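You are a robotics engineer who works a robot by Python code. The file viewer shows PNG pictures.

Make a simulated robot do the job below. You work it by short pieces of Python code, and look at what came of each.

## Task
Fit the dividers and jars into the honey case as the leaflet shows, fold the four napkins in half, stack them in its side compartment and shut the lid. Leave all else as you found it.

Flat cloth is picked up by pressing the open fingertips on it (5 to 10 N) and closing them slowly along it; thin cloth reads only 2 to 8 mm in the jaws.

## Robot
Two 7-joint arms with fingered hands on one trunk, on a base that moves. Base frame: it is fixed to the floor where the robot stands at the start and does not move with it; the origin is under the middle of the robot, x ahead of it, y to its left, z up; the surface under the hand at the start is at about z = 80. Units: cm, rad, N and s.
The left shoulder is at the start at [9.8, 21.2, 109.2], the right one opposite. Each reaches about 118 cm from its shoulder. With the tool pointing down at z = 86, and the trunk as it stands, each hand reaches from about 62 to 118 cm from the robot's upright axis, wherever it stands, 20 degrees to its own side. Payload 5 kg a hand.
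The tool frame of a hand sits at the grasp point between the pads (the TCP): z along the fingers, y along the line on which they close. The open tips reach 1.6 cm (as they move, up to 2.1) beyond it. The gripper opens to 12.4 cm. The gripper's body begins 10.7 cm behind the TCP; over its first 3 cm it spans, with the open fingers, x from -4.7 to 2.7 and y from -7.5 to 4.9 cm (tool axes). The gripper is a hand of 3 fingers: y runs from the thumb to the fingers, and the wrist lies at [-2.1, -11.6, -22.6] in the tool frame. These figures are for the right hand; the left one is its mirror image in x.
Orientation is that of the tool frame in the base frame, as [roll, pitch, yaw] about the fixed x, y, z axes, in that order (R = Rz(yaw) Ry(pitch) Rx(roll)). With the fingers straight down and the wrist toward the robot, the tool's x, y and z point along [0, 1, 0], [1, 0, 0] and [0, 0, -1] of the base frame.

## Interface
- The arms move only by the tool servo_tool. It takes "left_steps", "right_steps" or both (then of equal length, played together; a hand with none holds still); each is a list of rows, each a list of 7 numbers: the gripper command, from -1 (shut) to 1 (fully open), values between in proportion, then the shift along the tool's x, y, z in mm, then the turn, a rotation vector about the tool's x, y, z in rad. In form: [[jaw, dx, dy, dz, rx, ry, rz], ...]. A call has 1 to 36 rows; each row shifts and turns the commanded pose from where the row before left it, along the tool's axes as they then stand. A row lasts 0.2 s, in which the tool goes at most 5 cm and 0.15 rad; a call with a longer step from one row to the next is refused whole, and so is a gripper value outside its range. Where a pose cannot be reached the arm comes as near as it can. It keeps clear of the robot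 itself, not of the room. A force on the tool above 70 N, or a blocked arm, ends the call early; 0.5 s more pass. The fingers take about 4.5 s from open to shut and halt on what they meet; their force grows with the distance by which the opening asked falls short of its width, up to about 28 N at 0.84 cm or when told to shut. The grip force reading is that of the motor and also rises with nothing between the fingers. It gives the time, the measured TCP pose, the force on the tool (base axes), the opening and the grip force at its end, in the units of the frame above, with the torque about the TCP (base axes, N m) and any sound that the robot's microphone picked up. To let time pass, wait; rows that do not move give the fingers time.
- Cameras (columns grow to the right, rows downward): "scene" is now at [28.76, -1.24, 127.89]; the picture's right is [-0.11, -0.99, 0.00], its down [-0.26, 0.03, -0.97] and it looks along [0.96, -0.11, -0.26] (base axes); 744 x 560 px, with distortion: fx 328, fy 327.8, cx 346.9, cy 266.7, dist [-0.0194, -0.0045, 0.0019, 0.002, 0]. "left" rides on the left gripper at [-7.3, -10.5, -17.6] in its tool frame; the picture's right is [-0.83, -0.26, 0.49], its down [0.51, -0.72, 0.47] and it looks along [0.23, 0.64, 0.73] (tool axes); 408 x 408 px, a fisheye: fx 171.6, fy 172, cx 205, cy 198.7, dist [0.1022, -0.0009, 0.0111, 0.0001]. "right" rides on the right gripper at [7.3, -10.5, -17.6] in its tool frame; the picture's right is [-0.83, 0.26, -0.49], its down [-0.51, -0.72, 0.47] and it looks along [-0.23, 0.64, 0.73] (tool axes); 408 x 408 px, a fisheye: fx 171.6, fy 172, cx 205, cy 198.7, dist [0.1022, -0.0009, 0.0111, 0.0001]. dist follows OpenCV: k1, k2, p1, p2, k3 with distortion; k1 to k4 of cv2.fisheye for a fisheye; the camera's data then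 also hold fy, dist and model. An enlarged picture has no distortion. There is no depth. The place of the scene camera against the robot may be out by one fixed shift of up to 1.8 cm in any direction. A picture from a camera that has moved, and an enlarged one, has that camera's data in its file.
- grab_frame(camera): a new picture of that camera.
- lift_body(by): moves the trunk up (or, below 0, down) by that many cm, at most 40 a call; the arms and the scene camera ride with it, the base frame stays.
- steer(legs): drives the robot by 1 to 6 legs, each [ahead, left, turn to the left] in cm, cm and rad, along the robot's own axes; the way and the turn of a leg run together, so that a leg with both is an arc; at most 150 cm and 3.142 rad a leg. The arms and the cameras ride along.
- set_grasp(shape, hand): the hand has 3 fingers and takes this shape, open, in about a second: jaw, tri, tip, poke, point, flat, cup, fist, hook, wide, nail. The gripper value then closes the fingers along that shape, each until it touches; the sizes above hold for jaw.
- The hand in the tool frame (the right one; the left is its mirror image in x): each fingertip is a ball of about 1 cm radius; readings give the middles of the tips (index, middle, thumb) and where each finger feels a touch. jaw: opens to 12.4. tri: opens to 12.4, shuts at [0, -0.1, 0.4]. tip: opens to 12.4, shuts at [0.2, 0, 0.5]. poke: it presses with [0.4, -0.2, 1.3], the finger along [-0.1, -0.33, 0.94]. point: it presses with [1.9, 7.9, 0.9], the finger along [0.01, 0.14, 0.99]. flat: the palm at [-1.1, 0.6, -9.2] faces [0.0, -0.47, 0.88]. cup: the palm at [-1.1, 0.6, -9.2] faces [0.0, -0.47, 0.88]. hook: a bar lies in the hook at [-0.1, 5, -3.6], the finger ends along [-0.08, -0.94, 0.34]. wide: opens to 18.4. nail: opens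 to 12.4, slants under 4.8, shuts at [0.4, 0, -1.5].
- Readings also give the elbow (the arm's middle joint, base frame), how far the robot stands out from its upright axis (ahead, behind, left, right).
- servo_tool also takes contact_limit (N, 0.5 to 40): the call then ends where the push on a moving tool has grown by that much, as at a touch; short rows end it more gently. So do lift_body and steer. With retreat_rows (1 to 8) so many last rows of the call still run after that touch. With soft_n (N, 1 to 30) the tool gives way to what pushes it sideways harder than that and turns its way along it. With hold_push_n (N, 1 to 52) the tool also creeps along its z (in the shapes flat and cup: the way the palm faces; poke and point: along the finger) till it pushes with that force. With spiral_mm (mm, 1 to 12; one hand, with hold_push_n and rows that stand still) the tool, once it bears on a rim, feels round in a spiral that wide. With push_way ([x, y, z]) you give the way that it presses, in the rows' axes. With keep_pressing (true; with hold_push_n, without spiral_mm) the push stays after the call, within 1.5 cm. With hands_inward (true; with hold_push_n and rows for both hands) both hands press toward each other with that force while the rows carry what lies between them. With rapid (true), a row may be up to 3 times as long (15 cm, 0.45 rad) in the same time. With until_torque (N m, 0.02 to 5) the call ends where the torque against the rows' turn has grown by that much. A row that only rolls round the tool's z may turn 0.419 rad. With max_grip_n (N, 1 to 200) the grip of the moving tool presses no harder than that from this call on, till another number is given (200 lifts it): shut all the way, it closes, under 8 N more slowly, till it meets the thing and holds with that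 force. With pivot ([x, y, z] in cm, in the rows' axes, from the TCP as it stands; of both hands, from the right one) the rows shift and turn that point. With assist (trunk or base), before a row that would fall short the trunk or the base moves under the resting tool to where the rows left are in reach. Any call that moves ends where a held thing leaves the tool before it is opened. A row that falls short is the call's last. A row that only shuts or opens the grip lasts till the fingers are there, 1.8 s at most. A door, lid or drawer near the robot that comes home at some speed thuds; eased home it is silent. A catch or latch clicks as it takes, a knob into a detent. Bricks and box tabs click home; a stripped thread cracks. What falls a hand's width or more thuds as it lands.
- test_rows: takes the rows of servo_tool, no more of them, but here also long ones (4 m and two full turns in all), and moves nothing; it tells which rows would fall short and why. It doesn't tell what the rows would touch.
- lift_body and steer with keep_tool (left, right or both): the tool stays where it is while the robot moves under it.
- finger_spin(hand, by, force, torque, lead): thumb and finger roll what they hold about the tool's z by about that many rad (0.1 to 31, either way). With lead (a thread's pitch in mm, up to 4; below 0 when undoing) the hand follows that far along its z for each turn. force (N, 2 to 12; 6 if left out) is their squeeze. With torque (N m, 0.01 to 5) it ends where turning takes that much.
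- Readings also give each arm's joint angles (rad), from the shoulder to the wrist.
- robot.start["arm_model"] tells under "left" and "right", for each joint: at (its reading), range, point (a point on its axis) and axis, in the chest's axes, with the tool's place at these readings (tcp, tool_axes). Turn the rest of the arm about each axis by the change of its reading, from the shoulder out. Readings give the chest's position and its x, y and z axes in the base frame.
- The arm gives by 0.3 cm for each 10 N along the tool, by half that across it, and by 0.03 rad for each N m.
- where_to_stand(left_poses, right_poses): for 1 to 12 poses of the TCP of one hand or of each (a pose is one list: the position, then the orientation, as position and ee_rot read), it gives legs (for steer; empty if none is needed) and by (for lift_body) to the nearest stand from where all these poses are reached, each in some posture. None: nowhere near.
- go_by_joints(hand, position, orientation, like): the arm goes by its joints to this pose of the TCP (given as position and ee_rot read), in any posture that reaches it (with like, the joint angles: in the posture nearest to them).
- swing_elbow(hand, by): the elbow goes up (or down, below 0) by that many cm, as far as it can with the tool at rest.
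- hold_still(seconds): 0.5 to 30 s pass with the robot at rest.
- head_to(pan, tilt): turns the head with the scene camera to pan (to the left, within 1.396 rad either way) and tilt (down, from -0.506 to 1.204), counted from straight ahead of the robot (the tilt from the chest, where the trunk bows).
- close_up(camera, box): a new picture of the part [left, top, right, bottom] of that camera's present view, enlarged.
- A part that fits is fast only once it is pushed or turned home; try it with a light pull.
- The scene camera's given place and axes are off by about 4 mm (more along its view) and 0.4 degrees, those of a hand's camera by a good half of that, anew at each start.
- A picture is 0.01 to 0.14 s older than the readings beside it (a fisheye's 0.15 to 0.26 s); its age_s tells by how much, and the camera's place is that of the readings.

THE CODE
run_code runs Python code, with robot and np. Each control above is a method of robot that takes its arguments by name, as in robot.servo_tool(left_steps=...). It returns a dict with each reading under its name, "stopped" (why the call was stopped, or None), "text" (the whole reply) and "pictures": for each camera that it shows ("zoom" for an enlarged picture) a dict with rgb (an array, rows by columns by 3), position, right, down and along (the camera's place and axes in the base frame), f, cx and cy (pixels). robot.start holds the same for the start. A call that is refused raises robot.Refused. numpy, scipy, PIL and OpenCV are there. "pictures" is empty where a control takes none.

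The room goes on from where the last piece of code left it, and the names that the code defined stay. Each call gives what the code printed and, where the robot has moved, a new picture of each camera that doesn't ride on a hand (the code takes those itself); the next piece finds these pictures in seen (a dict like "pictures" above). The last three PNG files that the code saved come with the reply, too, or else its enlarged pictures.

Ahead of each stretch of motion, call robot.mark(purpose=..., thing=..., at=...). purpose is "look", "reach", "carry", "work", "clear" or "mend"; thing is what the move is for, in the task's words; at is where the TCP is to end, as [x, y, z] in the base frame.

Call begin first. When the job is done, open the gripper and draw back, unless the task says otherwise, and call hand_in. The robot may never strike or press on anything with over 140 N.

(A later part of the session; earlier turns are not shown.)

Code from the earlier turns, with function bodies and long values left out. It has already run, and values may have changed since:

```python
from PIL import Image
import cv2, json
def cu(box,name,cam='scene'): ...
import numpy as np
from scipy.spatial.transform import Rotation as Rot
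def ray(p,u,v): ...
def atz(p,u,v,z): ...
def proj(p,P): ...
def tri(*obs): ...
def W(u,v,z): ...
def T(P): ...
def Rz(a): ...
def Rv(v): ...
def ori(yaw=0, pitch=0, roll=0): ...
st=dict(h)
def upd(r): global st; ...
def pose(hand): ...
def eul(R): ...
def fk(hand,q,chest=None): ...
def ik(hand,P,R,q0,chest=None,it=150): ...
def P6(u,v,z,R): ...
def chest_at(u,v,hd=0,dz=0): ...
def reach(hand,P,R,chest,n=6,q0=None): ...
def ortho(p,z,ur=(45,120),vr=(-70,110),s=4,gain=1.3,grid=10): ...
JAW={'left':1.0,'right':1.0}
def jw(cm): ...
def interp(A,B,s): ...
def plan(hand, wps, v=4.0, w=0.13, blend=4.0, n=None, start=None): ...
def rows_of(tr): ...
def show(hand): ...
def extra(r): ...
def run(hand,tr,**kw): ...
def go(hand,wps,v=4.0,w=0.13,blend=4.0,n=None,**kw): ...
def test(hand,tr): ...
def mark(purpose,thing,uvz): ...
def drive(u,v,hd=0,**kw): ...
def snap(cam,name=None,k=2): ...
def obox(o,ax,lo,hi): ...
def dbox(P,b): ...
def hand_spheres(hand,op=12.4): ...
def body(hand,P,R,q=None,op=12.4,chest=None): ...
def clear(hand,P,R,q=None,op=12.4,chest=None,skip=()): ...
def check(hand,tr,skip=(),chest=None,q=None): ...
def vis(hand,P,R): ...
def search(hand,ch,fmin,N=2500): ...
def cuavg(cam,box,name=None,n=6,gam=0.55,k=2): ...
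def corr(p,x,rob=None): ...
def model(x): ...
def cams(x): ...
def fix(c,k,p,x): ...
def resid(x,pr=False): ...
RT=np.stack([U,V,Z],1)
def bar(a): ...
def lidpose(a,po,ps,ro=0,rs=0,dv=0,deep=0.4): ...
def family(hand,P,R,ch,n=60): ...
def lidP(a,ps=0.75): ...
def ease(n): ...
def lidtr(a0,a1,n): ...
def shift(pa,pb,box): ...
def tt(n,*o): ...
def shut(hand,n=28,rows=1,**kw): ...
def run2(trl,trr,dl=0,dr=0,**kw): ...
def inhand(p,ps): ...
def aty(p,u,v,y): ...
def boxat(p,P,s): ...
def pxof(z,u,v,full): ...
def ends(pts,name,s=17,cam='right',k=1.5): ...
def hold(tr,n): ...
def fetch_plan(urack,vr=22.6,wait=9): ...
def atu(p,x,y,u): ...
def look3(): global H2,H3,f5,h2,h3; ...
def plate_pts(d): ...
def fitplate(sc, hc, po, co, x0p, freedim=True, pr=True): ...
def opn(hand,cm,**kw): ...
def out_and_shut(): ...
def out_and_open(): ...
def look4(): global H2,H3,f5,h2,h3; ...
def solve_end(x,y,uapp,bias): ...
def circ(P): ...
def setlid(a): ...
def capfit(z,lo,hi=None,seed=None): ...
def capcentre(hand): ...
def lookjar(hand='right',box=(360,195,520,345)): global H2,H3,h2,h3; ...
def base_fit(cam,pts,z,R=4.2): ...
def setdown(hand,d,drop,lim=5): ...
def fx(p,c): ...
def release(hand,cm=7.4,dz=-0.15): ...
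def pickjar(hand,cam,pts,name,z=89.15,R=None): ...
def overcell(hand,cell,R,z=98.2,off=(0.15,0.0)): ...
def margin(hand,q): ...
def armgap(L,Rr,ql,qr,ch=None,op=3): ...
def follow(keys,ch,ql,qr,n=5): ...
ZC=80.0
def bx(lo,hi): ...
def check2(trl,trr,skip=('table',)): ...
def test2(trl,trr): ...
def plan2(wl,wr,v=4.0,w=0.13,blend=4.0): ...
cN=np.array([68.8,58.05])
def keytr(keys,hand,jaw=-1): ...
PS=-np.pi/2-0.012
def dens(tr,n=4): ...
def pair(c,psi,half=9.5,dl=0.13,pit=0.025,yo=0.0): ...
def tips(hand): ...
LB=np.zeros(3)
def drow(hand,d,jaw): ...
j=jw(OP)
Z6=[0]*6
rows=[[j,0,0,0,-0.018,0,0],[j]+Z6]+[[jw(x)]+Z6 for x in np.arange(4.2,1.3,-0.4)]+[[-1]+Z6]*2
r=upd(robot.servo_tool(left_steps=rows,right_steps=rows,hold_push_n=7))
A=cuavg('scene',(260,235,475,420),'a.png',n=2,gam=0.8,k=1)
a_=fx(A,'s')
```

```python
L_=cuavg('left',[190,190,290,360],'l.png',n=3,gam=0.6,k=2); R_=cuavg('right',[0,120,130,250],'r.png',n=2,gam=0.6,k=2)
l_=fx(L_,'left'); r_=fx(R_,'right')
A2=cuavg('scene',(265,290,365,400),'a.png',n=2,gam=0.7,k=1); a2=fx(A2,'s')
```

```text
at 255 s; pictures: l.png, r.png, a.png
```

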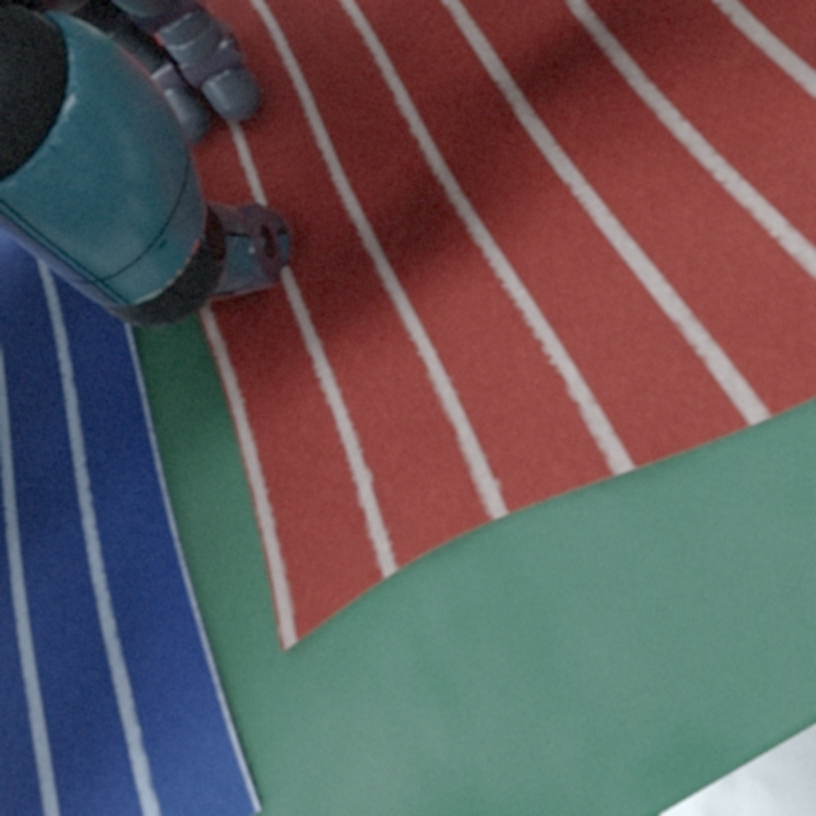

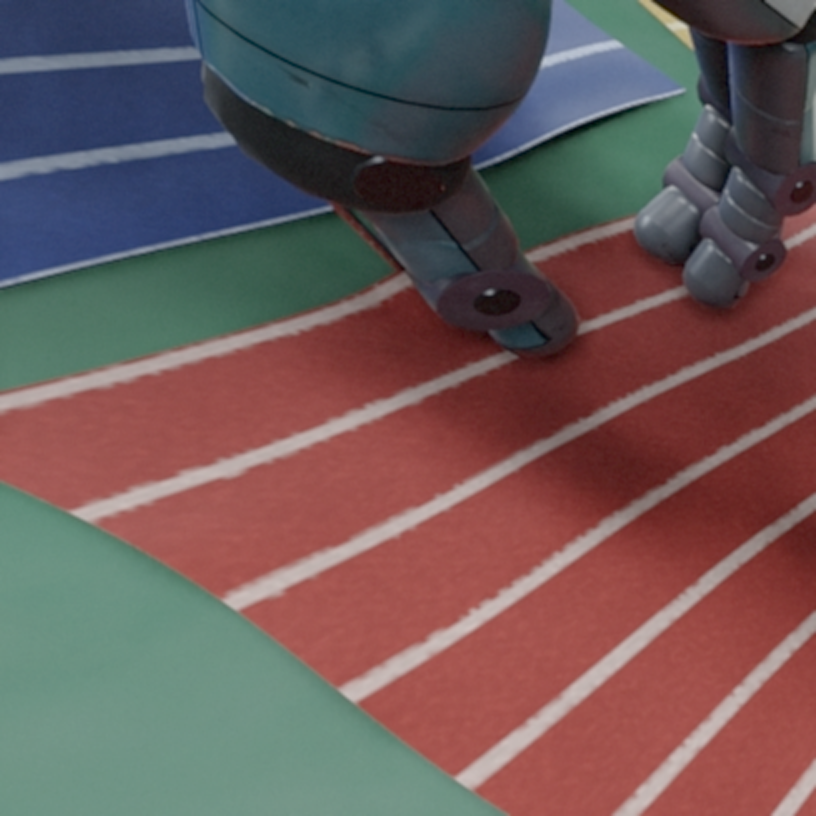

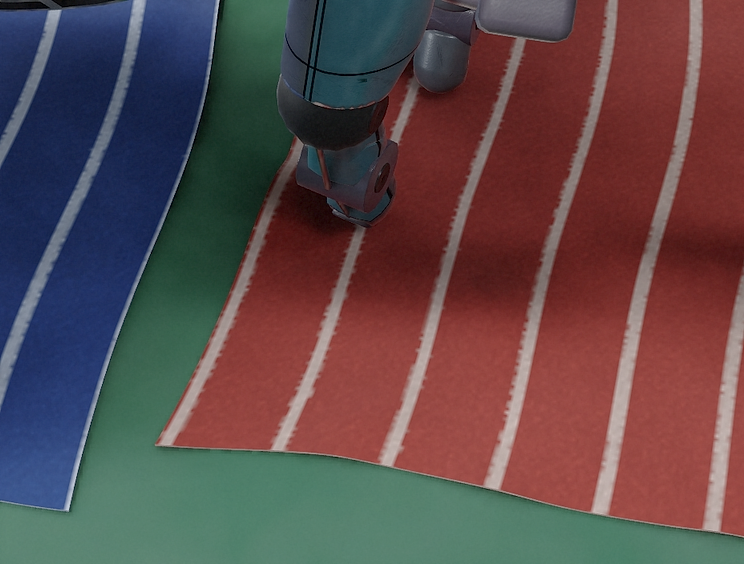

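```python
j2=jw(3.45)
rows=[[j2]+Z6]*2+[[jw(x)]+Z6 for x in (3.05,2.65,2.25,1.85,1.45)]+[[-1]+Z6]*2
r=upd(robot.servo_tool(left_steps=rows,right_steps=rows,hold_push_n=8)); extra(r); show('left'); show('right')
print(st['left_fingertips'],st['right_fingertips'])
def look3(box=(260,235,475,420)):
    global A,a_,L_,R_,l_,r_
    A=cuavg('scene',box,'a.png',n=2,gam=0.8,k=1); a_=fx(A,'s')
    L_=cuavg('left',[200,110,400,310],'l.png',n=3,gam=0.65,k=2); R_=cuavg('right',[10,100,220,310],'r.png',n=2,gam=0.65,k=2)
    l_=fx(L_,'left'); r_=fx(R_,'right')
look3()
```

```text
> left_touch: [-, -, [-0.43, -1.77, 1.51]]
  > left joints allow a turn about the tool's z of: [4.189, -1.571]
  > right joints allow a turn about the tool's z of: [5.061, -0.873]
  > stopped in row 1 (right hand): the held thing left the tool; the commanded pose is now the measured one
left t 256.1 uvz [69.46 67.49 81.15] y [ 0.98 -0.19  0.  ] z [ 0.  0. -1.] F [-0.72 -0.07  3.7 ] Tq [0.04 0.09 0.01] open 2.35 grip 8.3 elbow [ 48.14 114.72 103.6 ] q [ 2.02  0.87 -1.52  2.3   0.82 -1.38  1.28] stop stopped in row 1 (right hand): the held thing left the tool; the commanded pose is now the measured one
right t 256.1 uvz [68.57 48.63 81.87] y [1.   0.07 0.01] z [ 0.01  0.   -1.  ] F [0.93 0.37 4.2 ] Tq [0.03 0.04 0.  ] open 3.4 grip 0.1 elbow [ 48.33   2.76 110.9 ] q [ 2.27  0.9  -1.78  2.34 -2.3   1.34 -1.63] stop stopped in row 1 (right hand): the held thing left the tool; the commanded pose is now the measured one
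[[-0.87, 1.57, 0.35], [1.59, 2.13, 0.27], [-0.14, -1.39, 0.14]] [[0.82, 2.66, 0.58], [-1.59, 2.61, 0.49], [-0.02, -2.9, 0.45]]
at 256 s; pictures: scene, a.png, l.png, r.png
```

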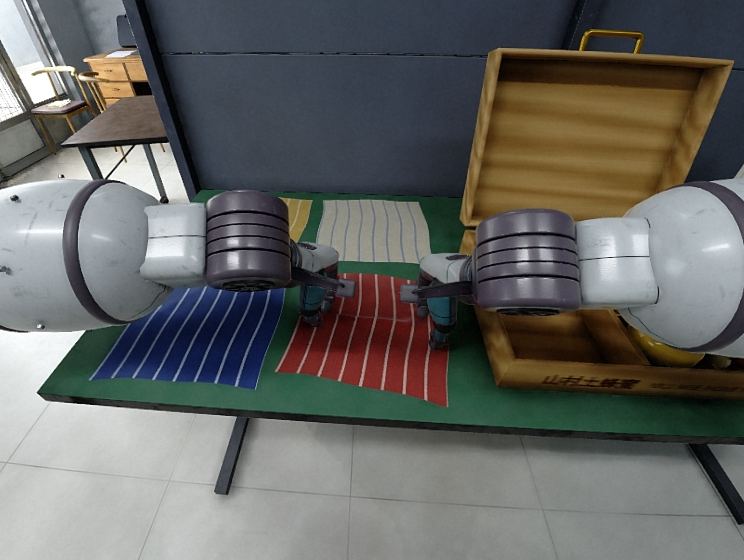

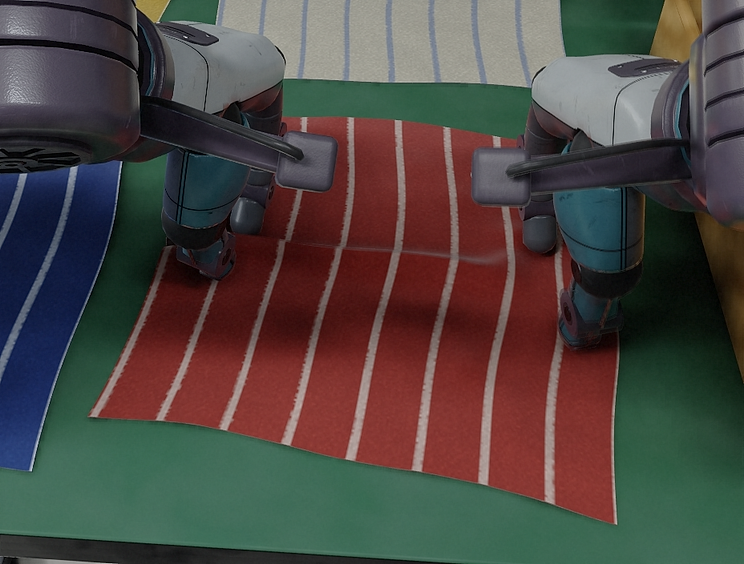

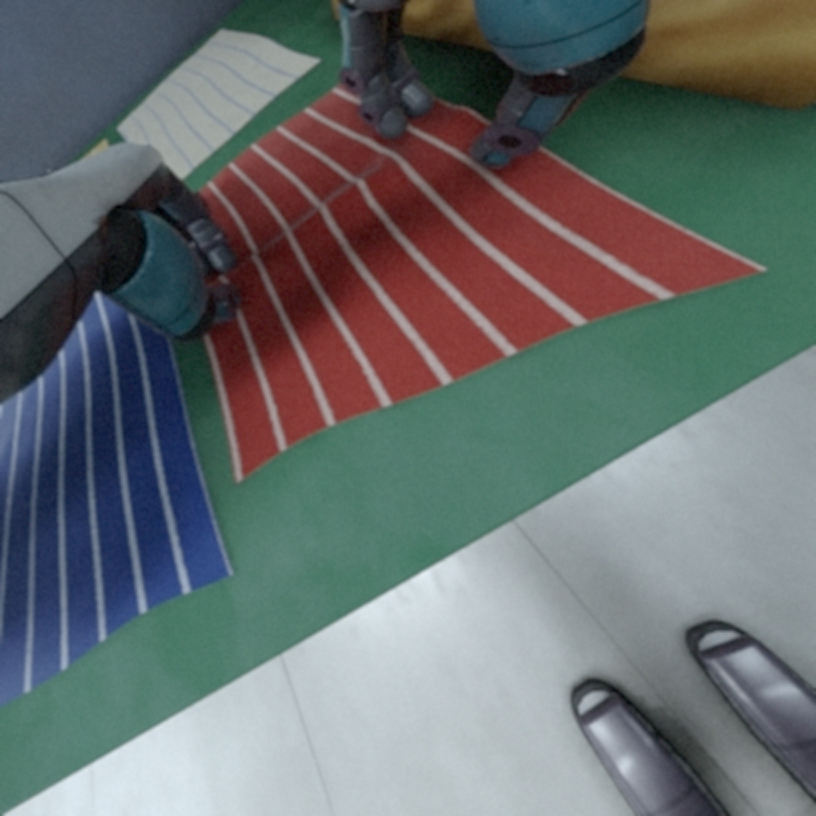

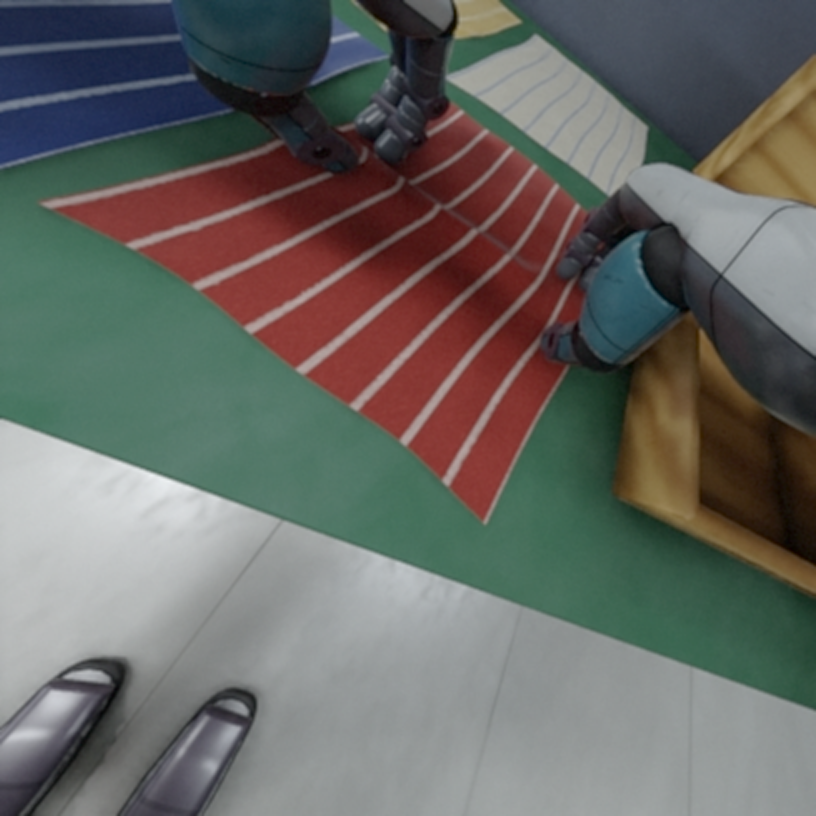

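```python
rows=[[-1]+Z6]*3
r=upd(robot.servo_tool(left_steps=rows,right_steps=rows,hold_push_n=7)); extra(r); show('left'); show('right')
print(st['left_fingertips'],st['right_fingertips'])
look3()
```

```text
> left_mean force: [1.85, 1.31, 7.1]
  > left_touch: [[-1.04, 1.06, 1.47], -, -]
  > right_mean force: [-1.45, 0.88, 6.31]
  > right_touch: [-, -, [0.48, -1.24, 1.58]]
  > left joints allow a turn about the tool's z of: [4.189, -1.571]
  > right joints allow a turn about the tool's z of: [5.061, -0.873]
left t 259.2 uvz [69.53 67.52 81.23] y [ 0.98 -0.19  0.01] z [ 0.01  0.   -1.  ] F [1.76 2.09 7.  ] Tq [-0.   -0.02  0.07] open 0.17 grip 28.0 elbow [ 48.13 114.71 103.51] q [ 2.02  0.87 -1.52  2.3   0.81 -1.38  1.28] stop None
right t 259.2 uvz [68.44 48.68 81.85] y [1.   0.07 0.01] z [ 0.01 -0.   -1.  ] F [-1.31 -1.05  8.1 ] Tq [-0.09  0.08  0.  ] open 0.0 grip 27.9 elbow [ 48.33   2.76 110.9 ] q [ 2.27  0.9  -1.78  2.34 -2.3   1.34 -1.63] stop None
[[-1.06, 0.97, 0.4], [1.58, 0.48, 0.21], [-0.14, -0.56, 0.18]] [[0.83, 0.97, 0.42], [-1.52, -0.2, 0.31], [0.12, -0.79, 0.38]]
at 260 s; pictures: scene, a.png, l.png, r.png
```

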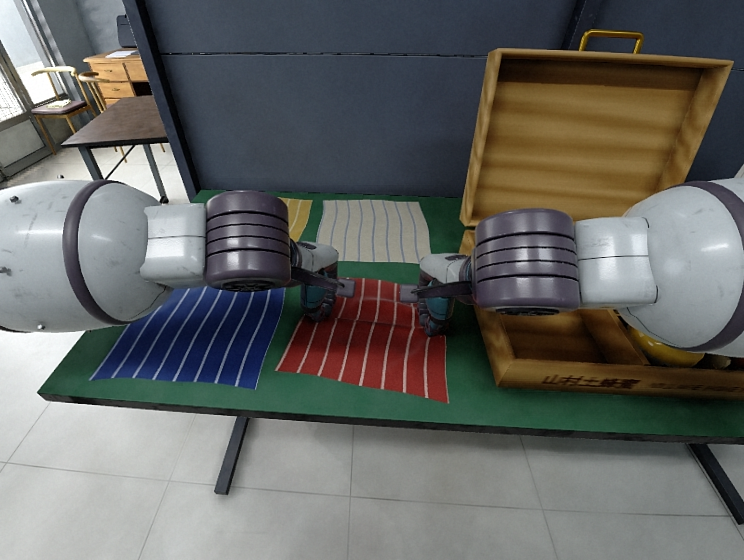

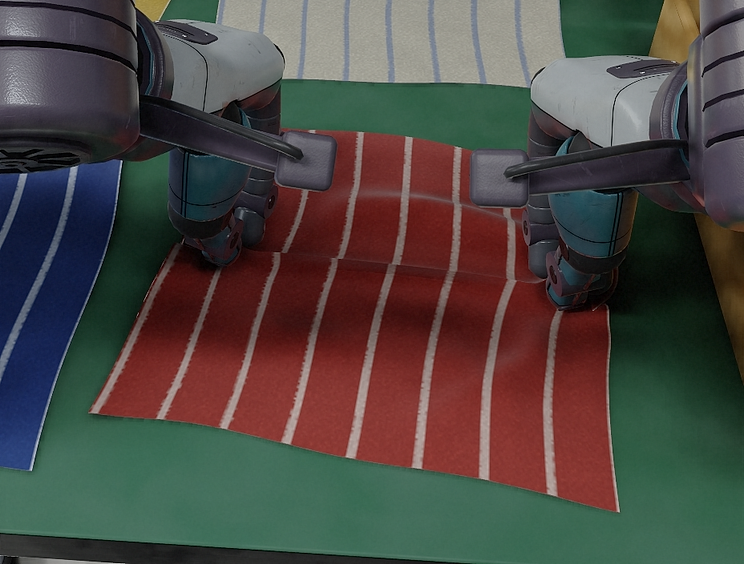

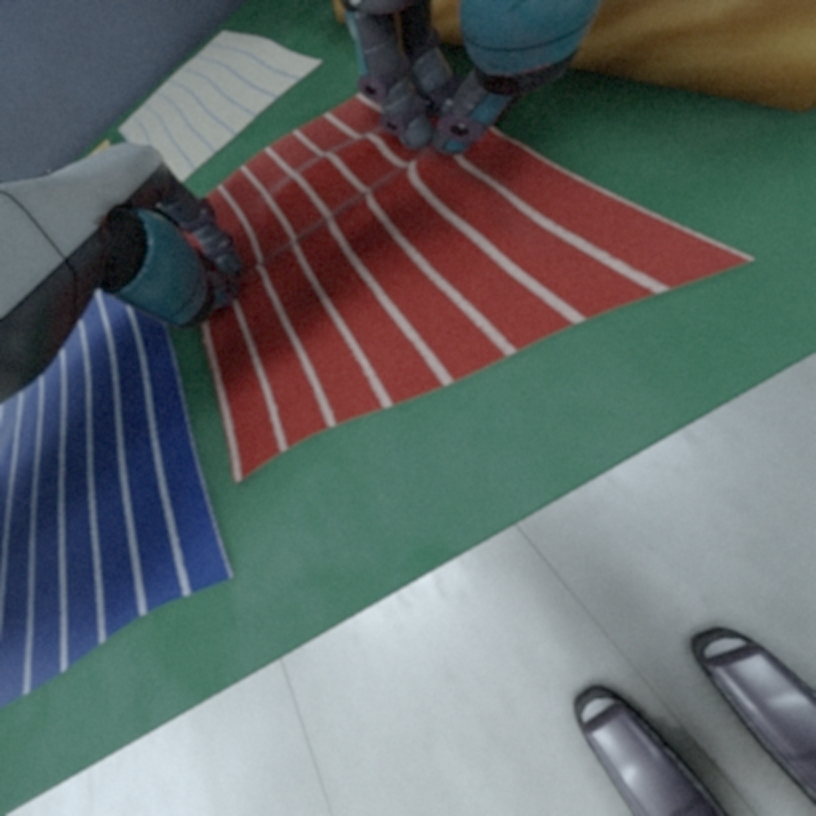

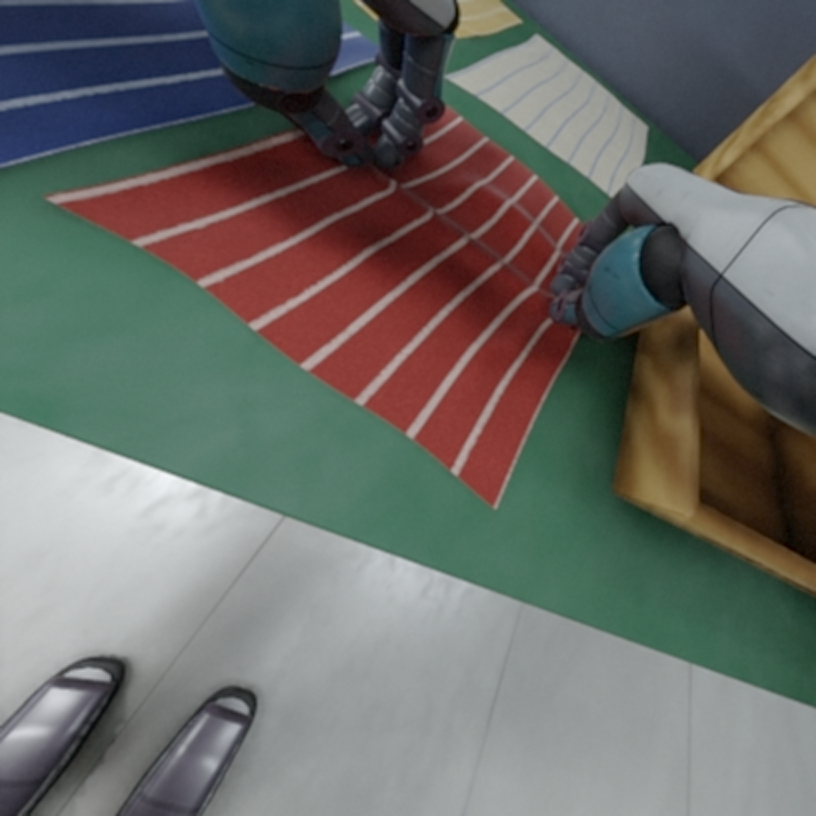

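```python
JAW['left']=JAW['right']=-1
mark('work','red napkin',[*cN,95])
rows=[[-1,0,0,-d,0,0,0] for d in(3,6,9,11,8,4)]
r=upd(robot.servo_tool(left_steps=rows,right_steps=rows)); extra(r); show('left'); show('right')
print(st['left_fingertips'],st['right_fingertips'])
look3()
```

```text
> left joints allow a turn about the tool's z of: [4.189, -1.745]
  > right joints allow a turn about the tool's z of: [5.061, -0.873]
left t 261.3 uvz [69.42 67.43 84.94] y [ 0.98 -0.19 -0.  ] z [-0.    0.01 -1.  ] F [ 0.07 -1.26 -0.4 ] Tq [ 0.05 -0.    0.02] open 0.14 grip 28.1 elbow [ 48.45 114.65 105.1 ] q [ 2.06  0.87 -1.46  2.31  0.9  -1.43  1.26] stop None
right t 261.3 uvz [68.47 48.59 85.61] y [1.   0.07 0.01] z [ 0.01  0.   -1.  ] F [ 0.21  0.83 -0.3 ] Tq [0.01 0.   0.  ] open 0.0 grip 28.1 elbow [ 47.91   2.49 112.61] q [ 2.32  0.91 -1.74  2.35 -2.22  1.37 -1.66] stop None
[[-1.16, 0.88, 0.45], [1.58, 0.48, 0.21], [-0.14, -0.56, 0.18]] [[0.83, 0.97, 0.42], [-1.49, -0.14, 0.39], [0.1, -0.67, 0.36]]
at 262 s; pictures: scene, a.png, l.png, r.png
```

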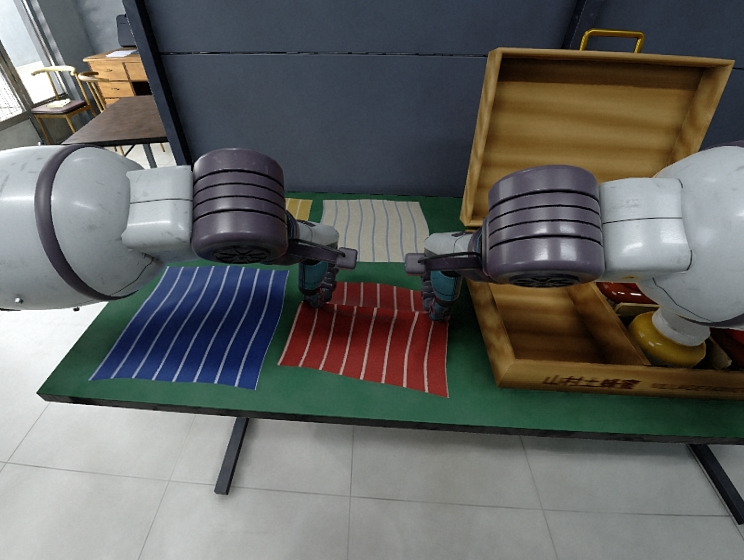

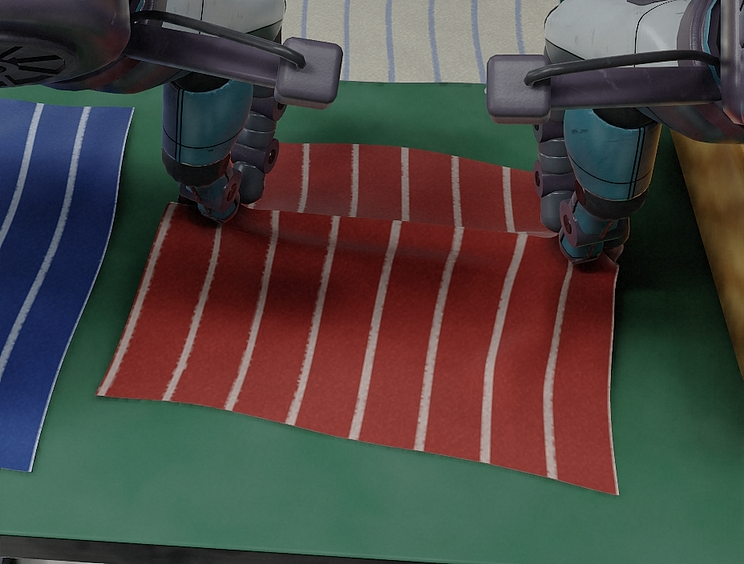

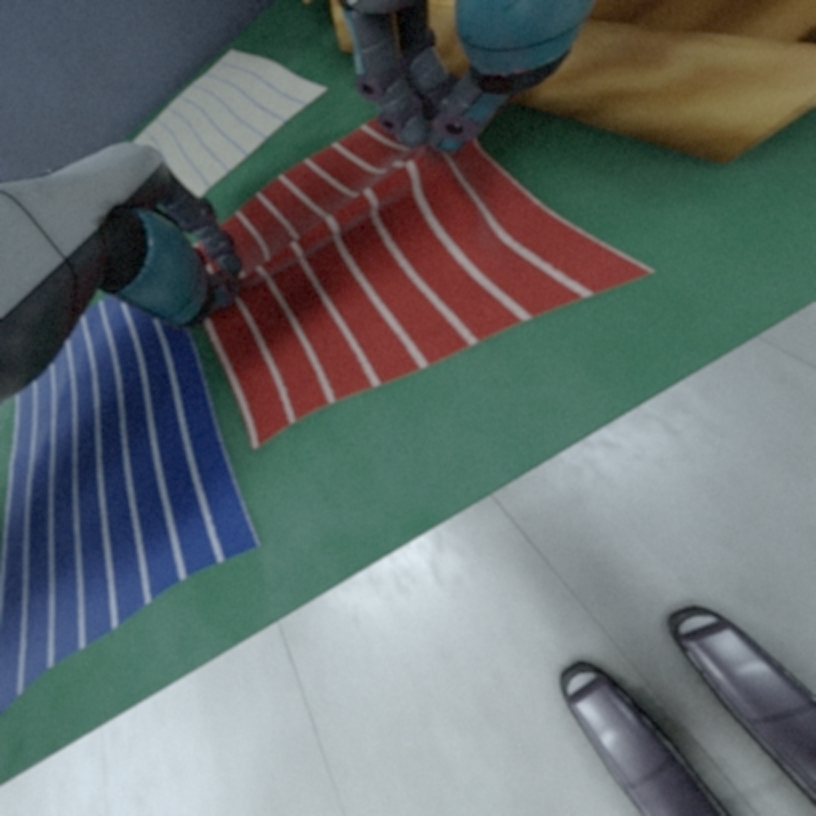

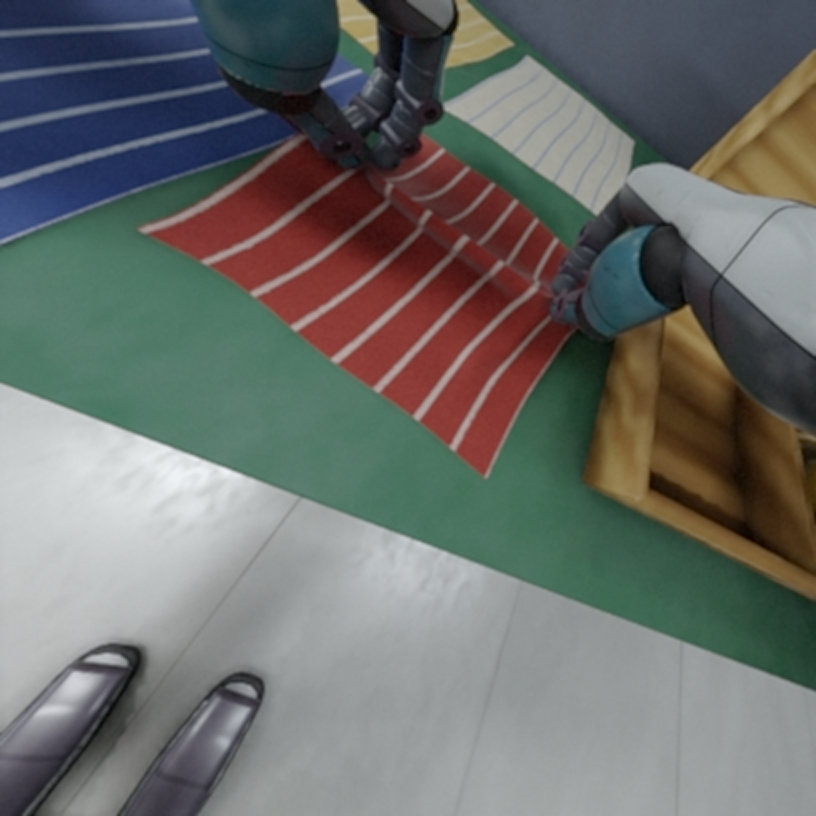

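```python
RB=np.array([0,0,0.5])
def pair(c,psi,half=9.5,dl=0.13,pit=0.005,yo=0.0):
    lv=np.array([-np.sin(psi),np.cos(psi),0]); c=np.array(c,float)
    Rp=RT@Rz(psi)@Rv([0,-pit,0])@Rz(-psi)@RT.T
    return (W(*(c+half*lv+LB)),Rp@ori(psi-dl+yo)),(W(*(c-half*lv+RB)),Rp@ori(psi+dl+yo))
def K(u,v,z,psi,half=9.5,pit=0.005,yo=0,jaw=-1,dl=0.13): return np.array([u,v,z,psi,half,pit,yo,jaw,dl],float)
def kp(k): return pair(k[:3],k[3],k[4],k[8],k[5],k[6])
def nowK():
    (pl,Rl),(pr,Rr)=pose('left'),pose('right'); a,b=T(pl)-LB,T(pr)-RB; d=a-b; psi=np.arctan2(-d[0],d[1])
    yl,yr=T(Rl[:,1]),T(Rr[:,1]); al,ar=np.arctan2(yl[1],yl[0]),np.arctan2(yr[1],yr[0])
    return K(*((a+b)/2),psi,np.hypot(*d[:2])/2,(yl[2]+yr[2])/2,(al+ar)/2-psi,JAW['left'],(ar-al)/2)
def ptraj(keys,v=3.0,w=0.11,sm=3,fade=4):
    P=[nowK()]+list(keys)
    for _ in range(sm):
        Q=[P[0]]
        for i,(a,b) in enumerate(zip(P[:-1],P[1:])):
            if i>0: Q.append(a*0.75+b*0.25)
            if i<len(P)-2: Q.append(a*0.25+b*0.75)
        P=Q+[P[-1]]
    P=np.array([a+(b-a)*s for a,b in zip(P[:-1],P[1:]) for s in np.linspace(0,1,4)[:-1]]+[P[-1]])
    H=[kp(k) for k in P]; c=[0]
    for i in range(len(P)-1):
        c.append(c[-1]+max(1e-9,abs(P[i+1][7]-P[i][7])/0.12,*[np.linalg.norm(H[i+1][h][0]-H[i][h][0])/v for h in(0,1)],*[np.linalg.norm(Rot.from_matrix(H[i][h][1].T@H[i+1][h][1]).as_rotvec())/w for h in(0,1)]))
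    c=np.array(c); N=int(np.ceil(c[-1]+(1.6 if c[-1]>2.5 else 0))); s=ease(N)*c[-1]
    ks=[np.array([np.interp(x,c,P[:,j]) for j in range(9)]) for x in s]; out=[]
    for h,hand in enumerate(('left','right')):
        p0,R0=pose(hand); dp=p0-H[0][h][0]; dr=Rot.from_matrix(R0@H[0][h][1].T).as_rotvec(); tr=[(p0,R0,JAW[hand])]
        for i,k in enumerate(ks):
            f=max(0,1-(i+1)/min(fade,N)); p,R=kp(k)[h]; tr.append((p+dp*f,Rv(dr*f)@R,float(k[7])))
        out.append(tr)
    return out
k0=nowK(); print(k0)
HF=9.15
keys=[K(k0[0],k0[1],97,k0[3],HF)]+[K(68.9+4.9*s,47+11.2*np.cos(k0[3]+(PS-k0[3])*s),97,k0[3]+(PS-k0[3])*s,HF,0.005,0.08*s) for s in(0.33,0.66,1)]+[K(73.8,45,96.5,PS,HF,0.005,0.08)]
tl,tr_=ptraj(keys); check2(tl,tr_); test2(tl,tr_)
mark('carry','red napkin',(73.8,28,82.6))
run2(tl,tr_)
look3((330,200,640,430))
```

```text
[68.95 58.01 85.03 -0.05  9.43  0.   -0.01 -1.    0.13]
19 rows; ik err 0.02 {} q [ 2.14  0.31 -1.27  1.4   1.81 -1.29 -0.57]
19 rows; ik err 0.04 {} q [ 2.66  0.62 -1.83  2.17 -1.44  2.01 -0.32]
arm gap 2.0
every row is in reach
left fingertips at the last pose, as now bent (base frame): [[92.3, 11.2, 96.2], [94.9, 10.4, 96.4], [93.8, 12.2, 96.4]]
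right fingertips at the last pose, as now bent (base frame): [[77.3, 17.2, 96.6], [75.3, 18.7, 96.6], [76.9, 19.0, 96.6]]
  > left joints allow a turn about the tool's z of: [1.92, -0.698]
  > right joints allow a turn about the tool's z of: [3.665, -2.269]
left t 271.1 uvz [82.92 44.95 96.57] y [-0.06 -1.    0.  ] z [ 0.01 -0.   -1.  ] F [ 0.28  0.11 -0.3 ] Tq [-0.03  0.08  0.  ] open 0.0 grip 28.3 elbow [ 61.84  92.06 107.5 ] q [ 2.14  0.32 -1.26  1.41  1.8  -1.29 -0.57] stop None
right t 271.1 uvz [64.73 45.1  96.97] y [ 0.2  -0.98  0.  ] z [-0. -0. -1.] F [-0.15 -0.17 -0.1 ] Tq [ 0.04 -0.01  0.03] open 0.0 grip 28.2 elbow [ 52.32  13.34 127.81] q [ 2.69  0.61 -1.87  2.17 -1.43  1.97 -0.33] stop None
at 272 s; pictures: scene, a.png, l.png, r.png
```

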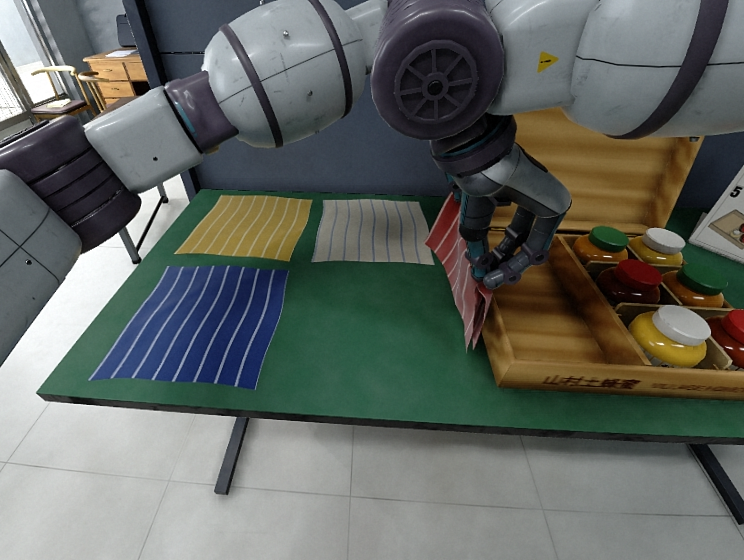

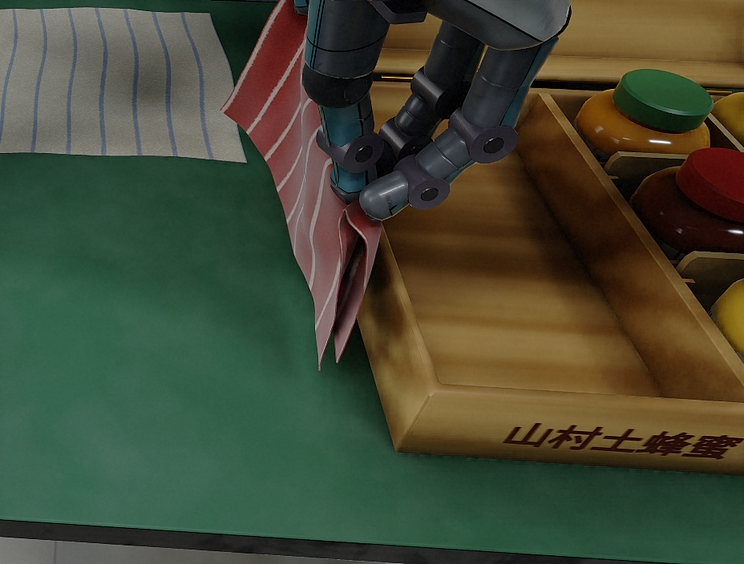

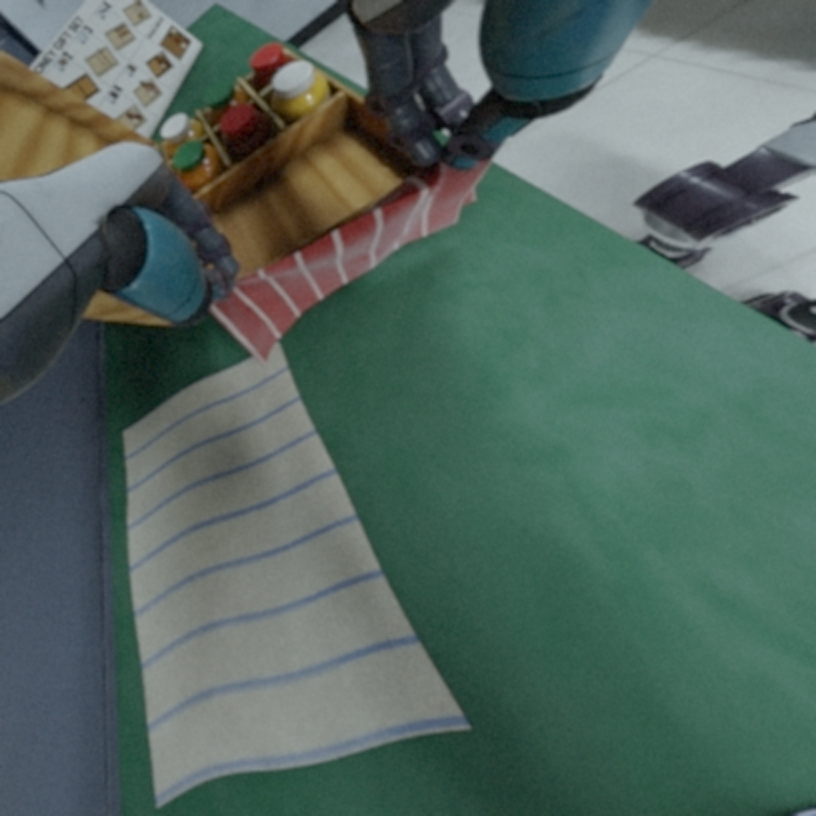

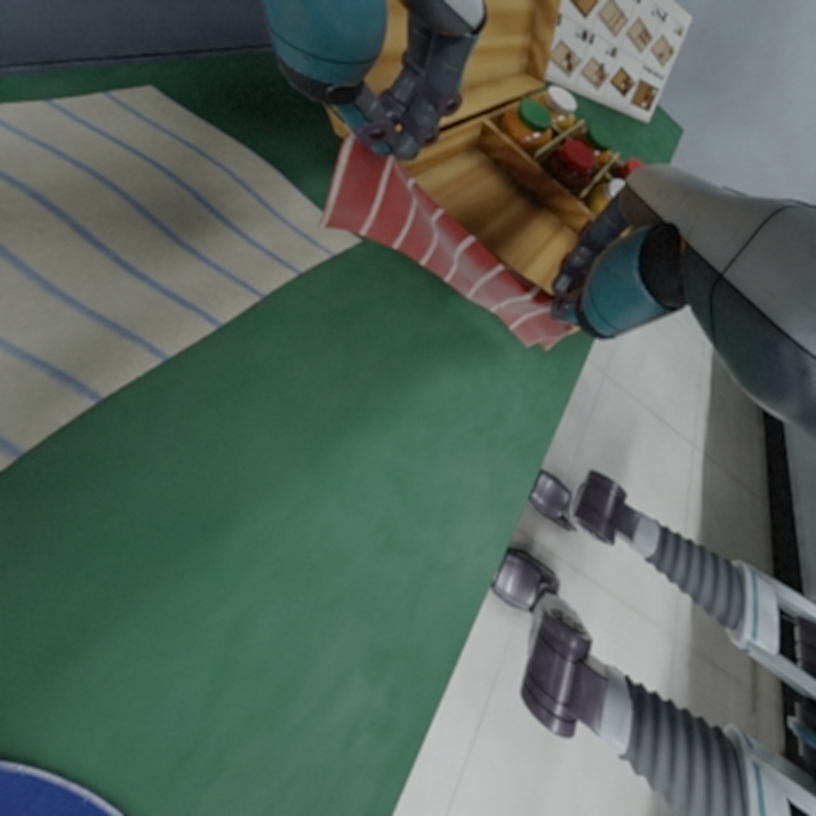

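```python
tt('near A',(a_,319,369),(r_,530,348)); tt('near B',(a_,337,363),(r_,549,351),(l_,476,200)); tt('far',(a_,222,111),(l_,263,360),(r_,322,226))
tt('fold far end',(l_,211,308),(r_,345,137))
def overlay(pic,cam,name):
    im=pic['rgb'].copy()
    for h in('left','right'):
        for p,P in zip(proj(cam,tips(h)),tips(h)):
            rr=cam['f']/((P-cam['position'])@cam['along']); cv2.circle(im,tuple(int(round(x)) for x in p),int(abs(rr)),(0,255,255),1)
    for seg in([(59.2,39.2),(88.3,39.2)],[(88.3,39.2),(88.3,22.3)],[(88.3,22.3),(59.2,22.3)],[(59.2,22.3),(59.2,39.2)]):
        px=proj(cam,[W(*seg[0],86.05),W(*seg[1],86.05)]); cv2.polylines(im,[px.astype(np.int32)],False,(255,0,255),1)
    Image.fromarray(im).save(name)
overlay(A,a_,'a.png'); overlay(L_,l_,'l.png'); overlay(R_,r_,'r.png')
keys=[K(73.8,37,94.5,PS,HF,0.005,0.08),K(73.8,31.5,89,PS,HF,0.03,0.08),K(73.75,28.5,85.5,PS,HF,0.06,0.08)]
tl,tr_=ptraj(keys,v=1.8); check2(tl,tr_); test2(tl,tr_)
```

```text
near A [61.9  44.65 82.93] [0.02, 0.02]
near B [60.62 44.78 85.27] [0.36, 0.31, 0.63]
far [86.17 48.22 84.21] [0.21, 0.28, 0.16]
fold far end [85.31 45.47 94.76] [0.23, 0.23]
13 rows; ik err 0.03 {'lid': 2.4, 'wL': 5.7, 'wR': 2.9, 'part': 2.8, 'pRL': 3.5} q [ 2.03  0.04 -1.34  1.18  1.71 -1.11 -0.6 ]
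13 rows; ik err 0.03 {'wL': 5.9, 'wF': 3.0, 'part': 3.2, 'pFL': 3.4} q [ 2.62  0.94 -2.08  2.29 -1.81  1.92 -0.5 ]
arm gap 1.8
every row is in reach
left fingertips at the last pose, as now bent (base frame): [[86.4, -4.3, 85.1], [88.6, -5.0, 85.3], [87.6, -3.7, 85.5]]
right fingertips at the last pose, as now bent (base frame): [[71.1, 1.9, 85.6], [68.9, 3.4, 85.6], [70.6, 3.7, 85.6]]
at 276 s; pictures: scene, a.png, l.png, r.png
```

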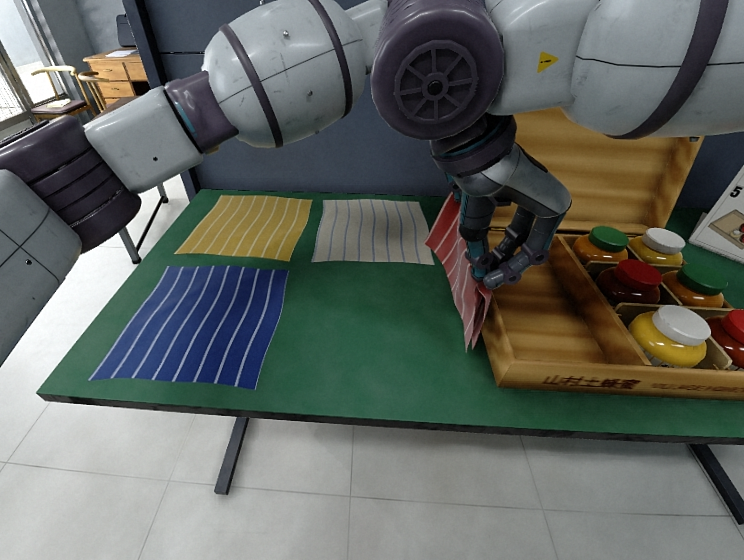

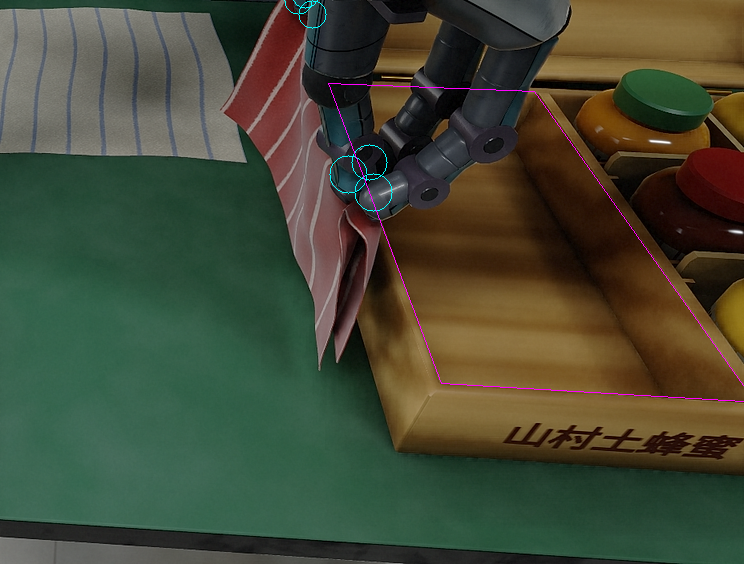

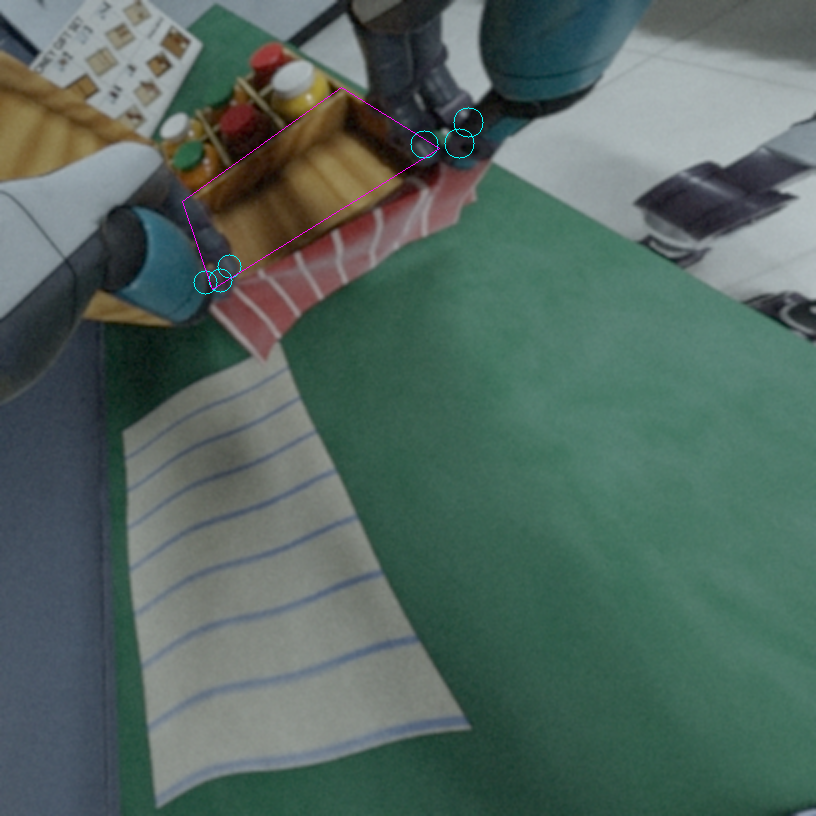

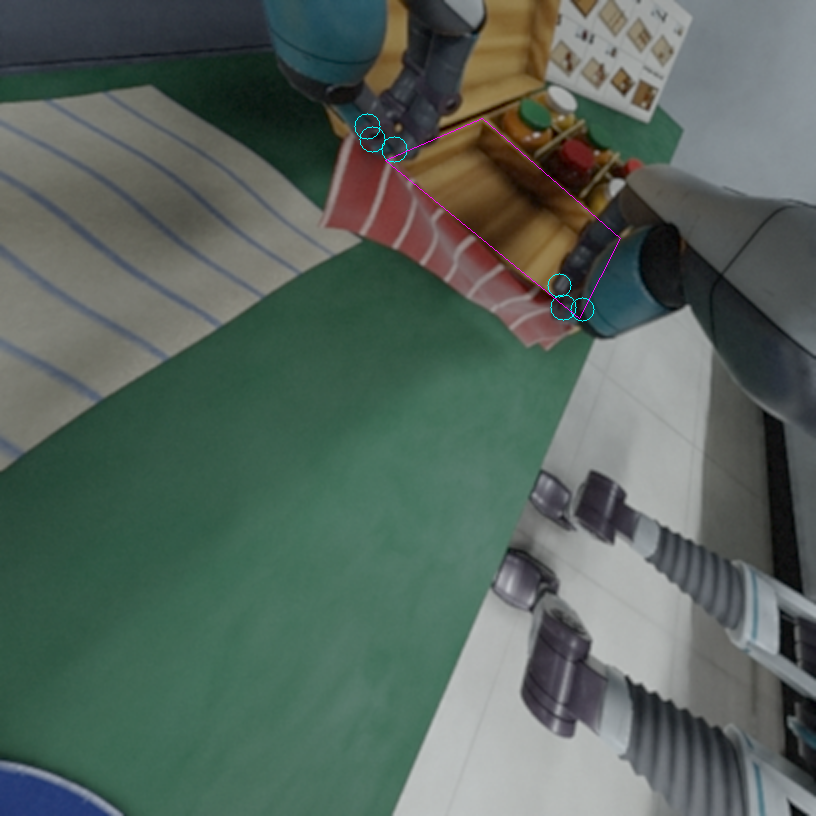

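```python
P_,Rr_=pose('right')
def intool(cam,x,y,xt,hand='right'):
    P_,R=pose(hand); o,d=ray(cam,x,y); o=R.T@(o-P_); d=R.T@d; return o+d*(xt-o[0])/d[0]
for n,x,y,xt in(('tip',377,200,-1.5),('DIP',428,193,-2.6),('PIP',492,143,-2.7),('sil',395,217,-1.6),('sil',450,190,-2.0),('sil',518,140,-2.0),('sil',556,42,-1.6),('thumb IP',363,152,-1.3),('thumb tip',349,185,0)): print(n,intool(a_,x,y,xt))
print(st['right_fingertips'])
S=snap('scene'); s_=fx(S,'s')
for n,x,y,xt in(('MCP out',572,205,-1.6),('mid',553,235,-1.6),('thumb base',462,215,0),('palm',440,175,-1)): print(n,intool(s_,x,y,xt))
```

```text
tip [-1.5   0.34  1.06]
DIP [-2.6   2.1  -0.23]
PIP [-2.7   4.21 -3.29]
sil [-1.6   1.7   2.38]
sil [-2.    3.83  0.34]
sil [-2.    6.26 -2.68]
sil [-1.6   6.01 -8.02]
thumb IP [-1.3  -1.28 -2.2 ]
thumb tip [ 0.   -0.44  1.26]
[[0.8, 0.84, 0.48], [-1.61, -0.15, 0.33], [-0.03, -0.75, 0.4]]
MCP out [-1.6   6.34 -9.15]
mid [-1.6   5.85 -5.36]
thumb base [ 0.   -4.74 -7.83]
palm [ -1.    -8.56 -13.09]
at 280 s; pictures: none, as the robot has not moved
```

```python
hs0=hand_spheres
def hand_spheres(hand,op=12.4):
    S=hs0(hand,op); g=op/2*0.7
    X=np.array([(x,y+g,z,r) for x in(0.9,-1.6) for y,z,r in((2.4,-0.9,1.15),(4.8,-3.9,1.35),(4.8,-9,1.5))],float)
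    if hand=='left': X[:,0]*=-1
    return np.vstack([S,X])
RB=np.array([0,0,0.6])
def laykeys(zT=85.3,vT=26.1,pit=0.35,uc=73.8):
    return [K(uc,38.5,96,PS,HF,0.05,0.08),K(uc,34.5,90,PS,HF,0.15,0.08),K(uc,31.5,zT+0.3,PS,HF,0.25,0.08),K(uc,vT,zT,PS,HF,pit,0.08)]
tl,tr_=ptraj(laykeys(),v=1.7); check2(tl,tr_); test2(tl,tr_)
```

```text
16 rows; ik err 0.04 {'lid': 2.0, 'wL': 4.0, 'wR': 2.8, 'part': 0.8, 'pML': 5.4, 'pRL': 1.7} q [ 1.89  0.08 -1.23  1.23  1.77 -0.93 -0.73]
16 rows; ik err 0.03 {'wL': 4.3, 'wF': 3.1, 'part': 1.2, 'pFL': 1.5, 'pML': 5.1} q [ 2.7   0.76 -2.3   2.27 -1.83  2.01 -0.42]
arm gap 1.8
every row is in reach
left fingertips at the last pose, as now bent (base frame): [[85.6, -6.7, 85.2], [87.8, -7.3, 85.3], [86.8, -6.0, 85.3]]
right fingertips at the last pose, as now bent (base frame): [[70.2, -0.4, 85.8], [68.0, 1.1, 85.7], [69.7, 1.3, 85.3]]
at 284 s; pictures: scene
```

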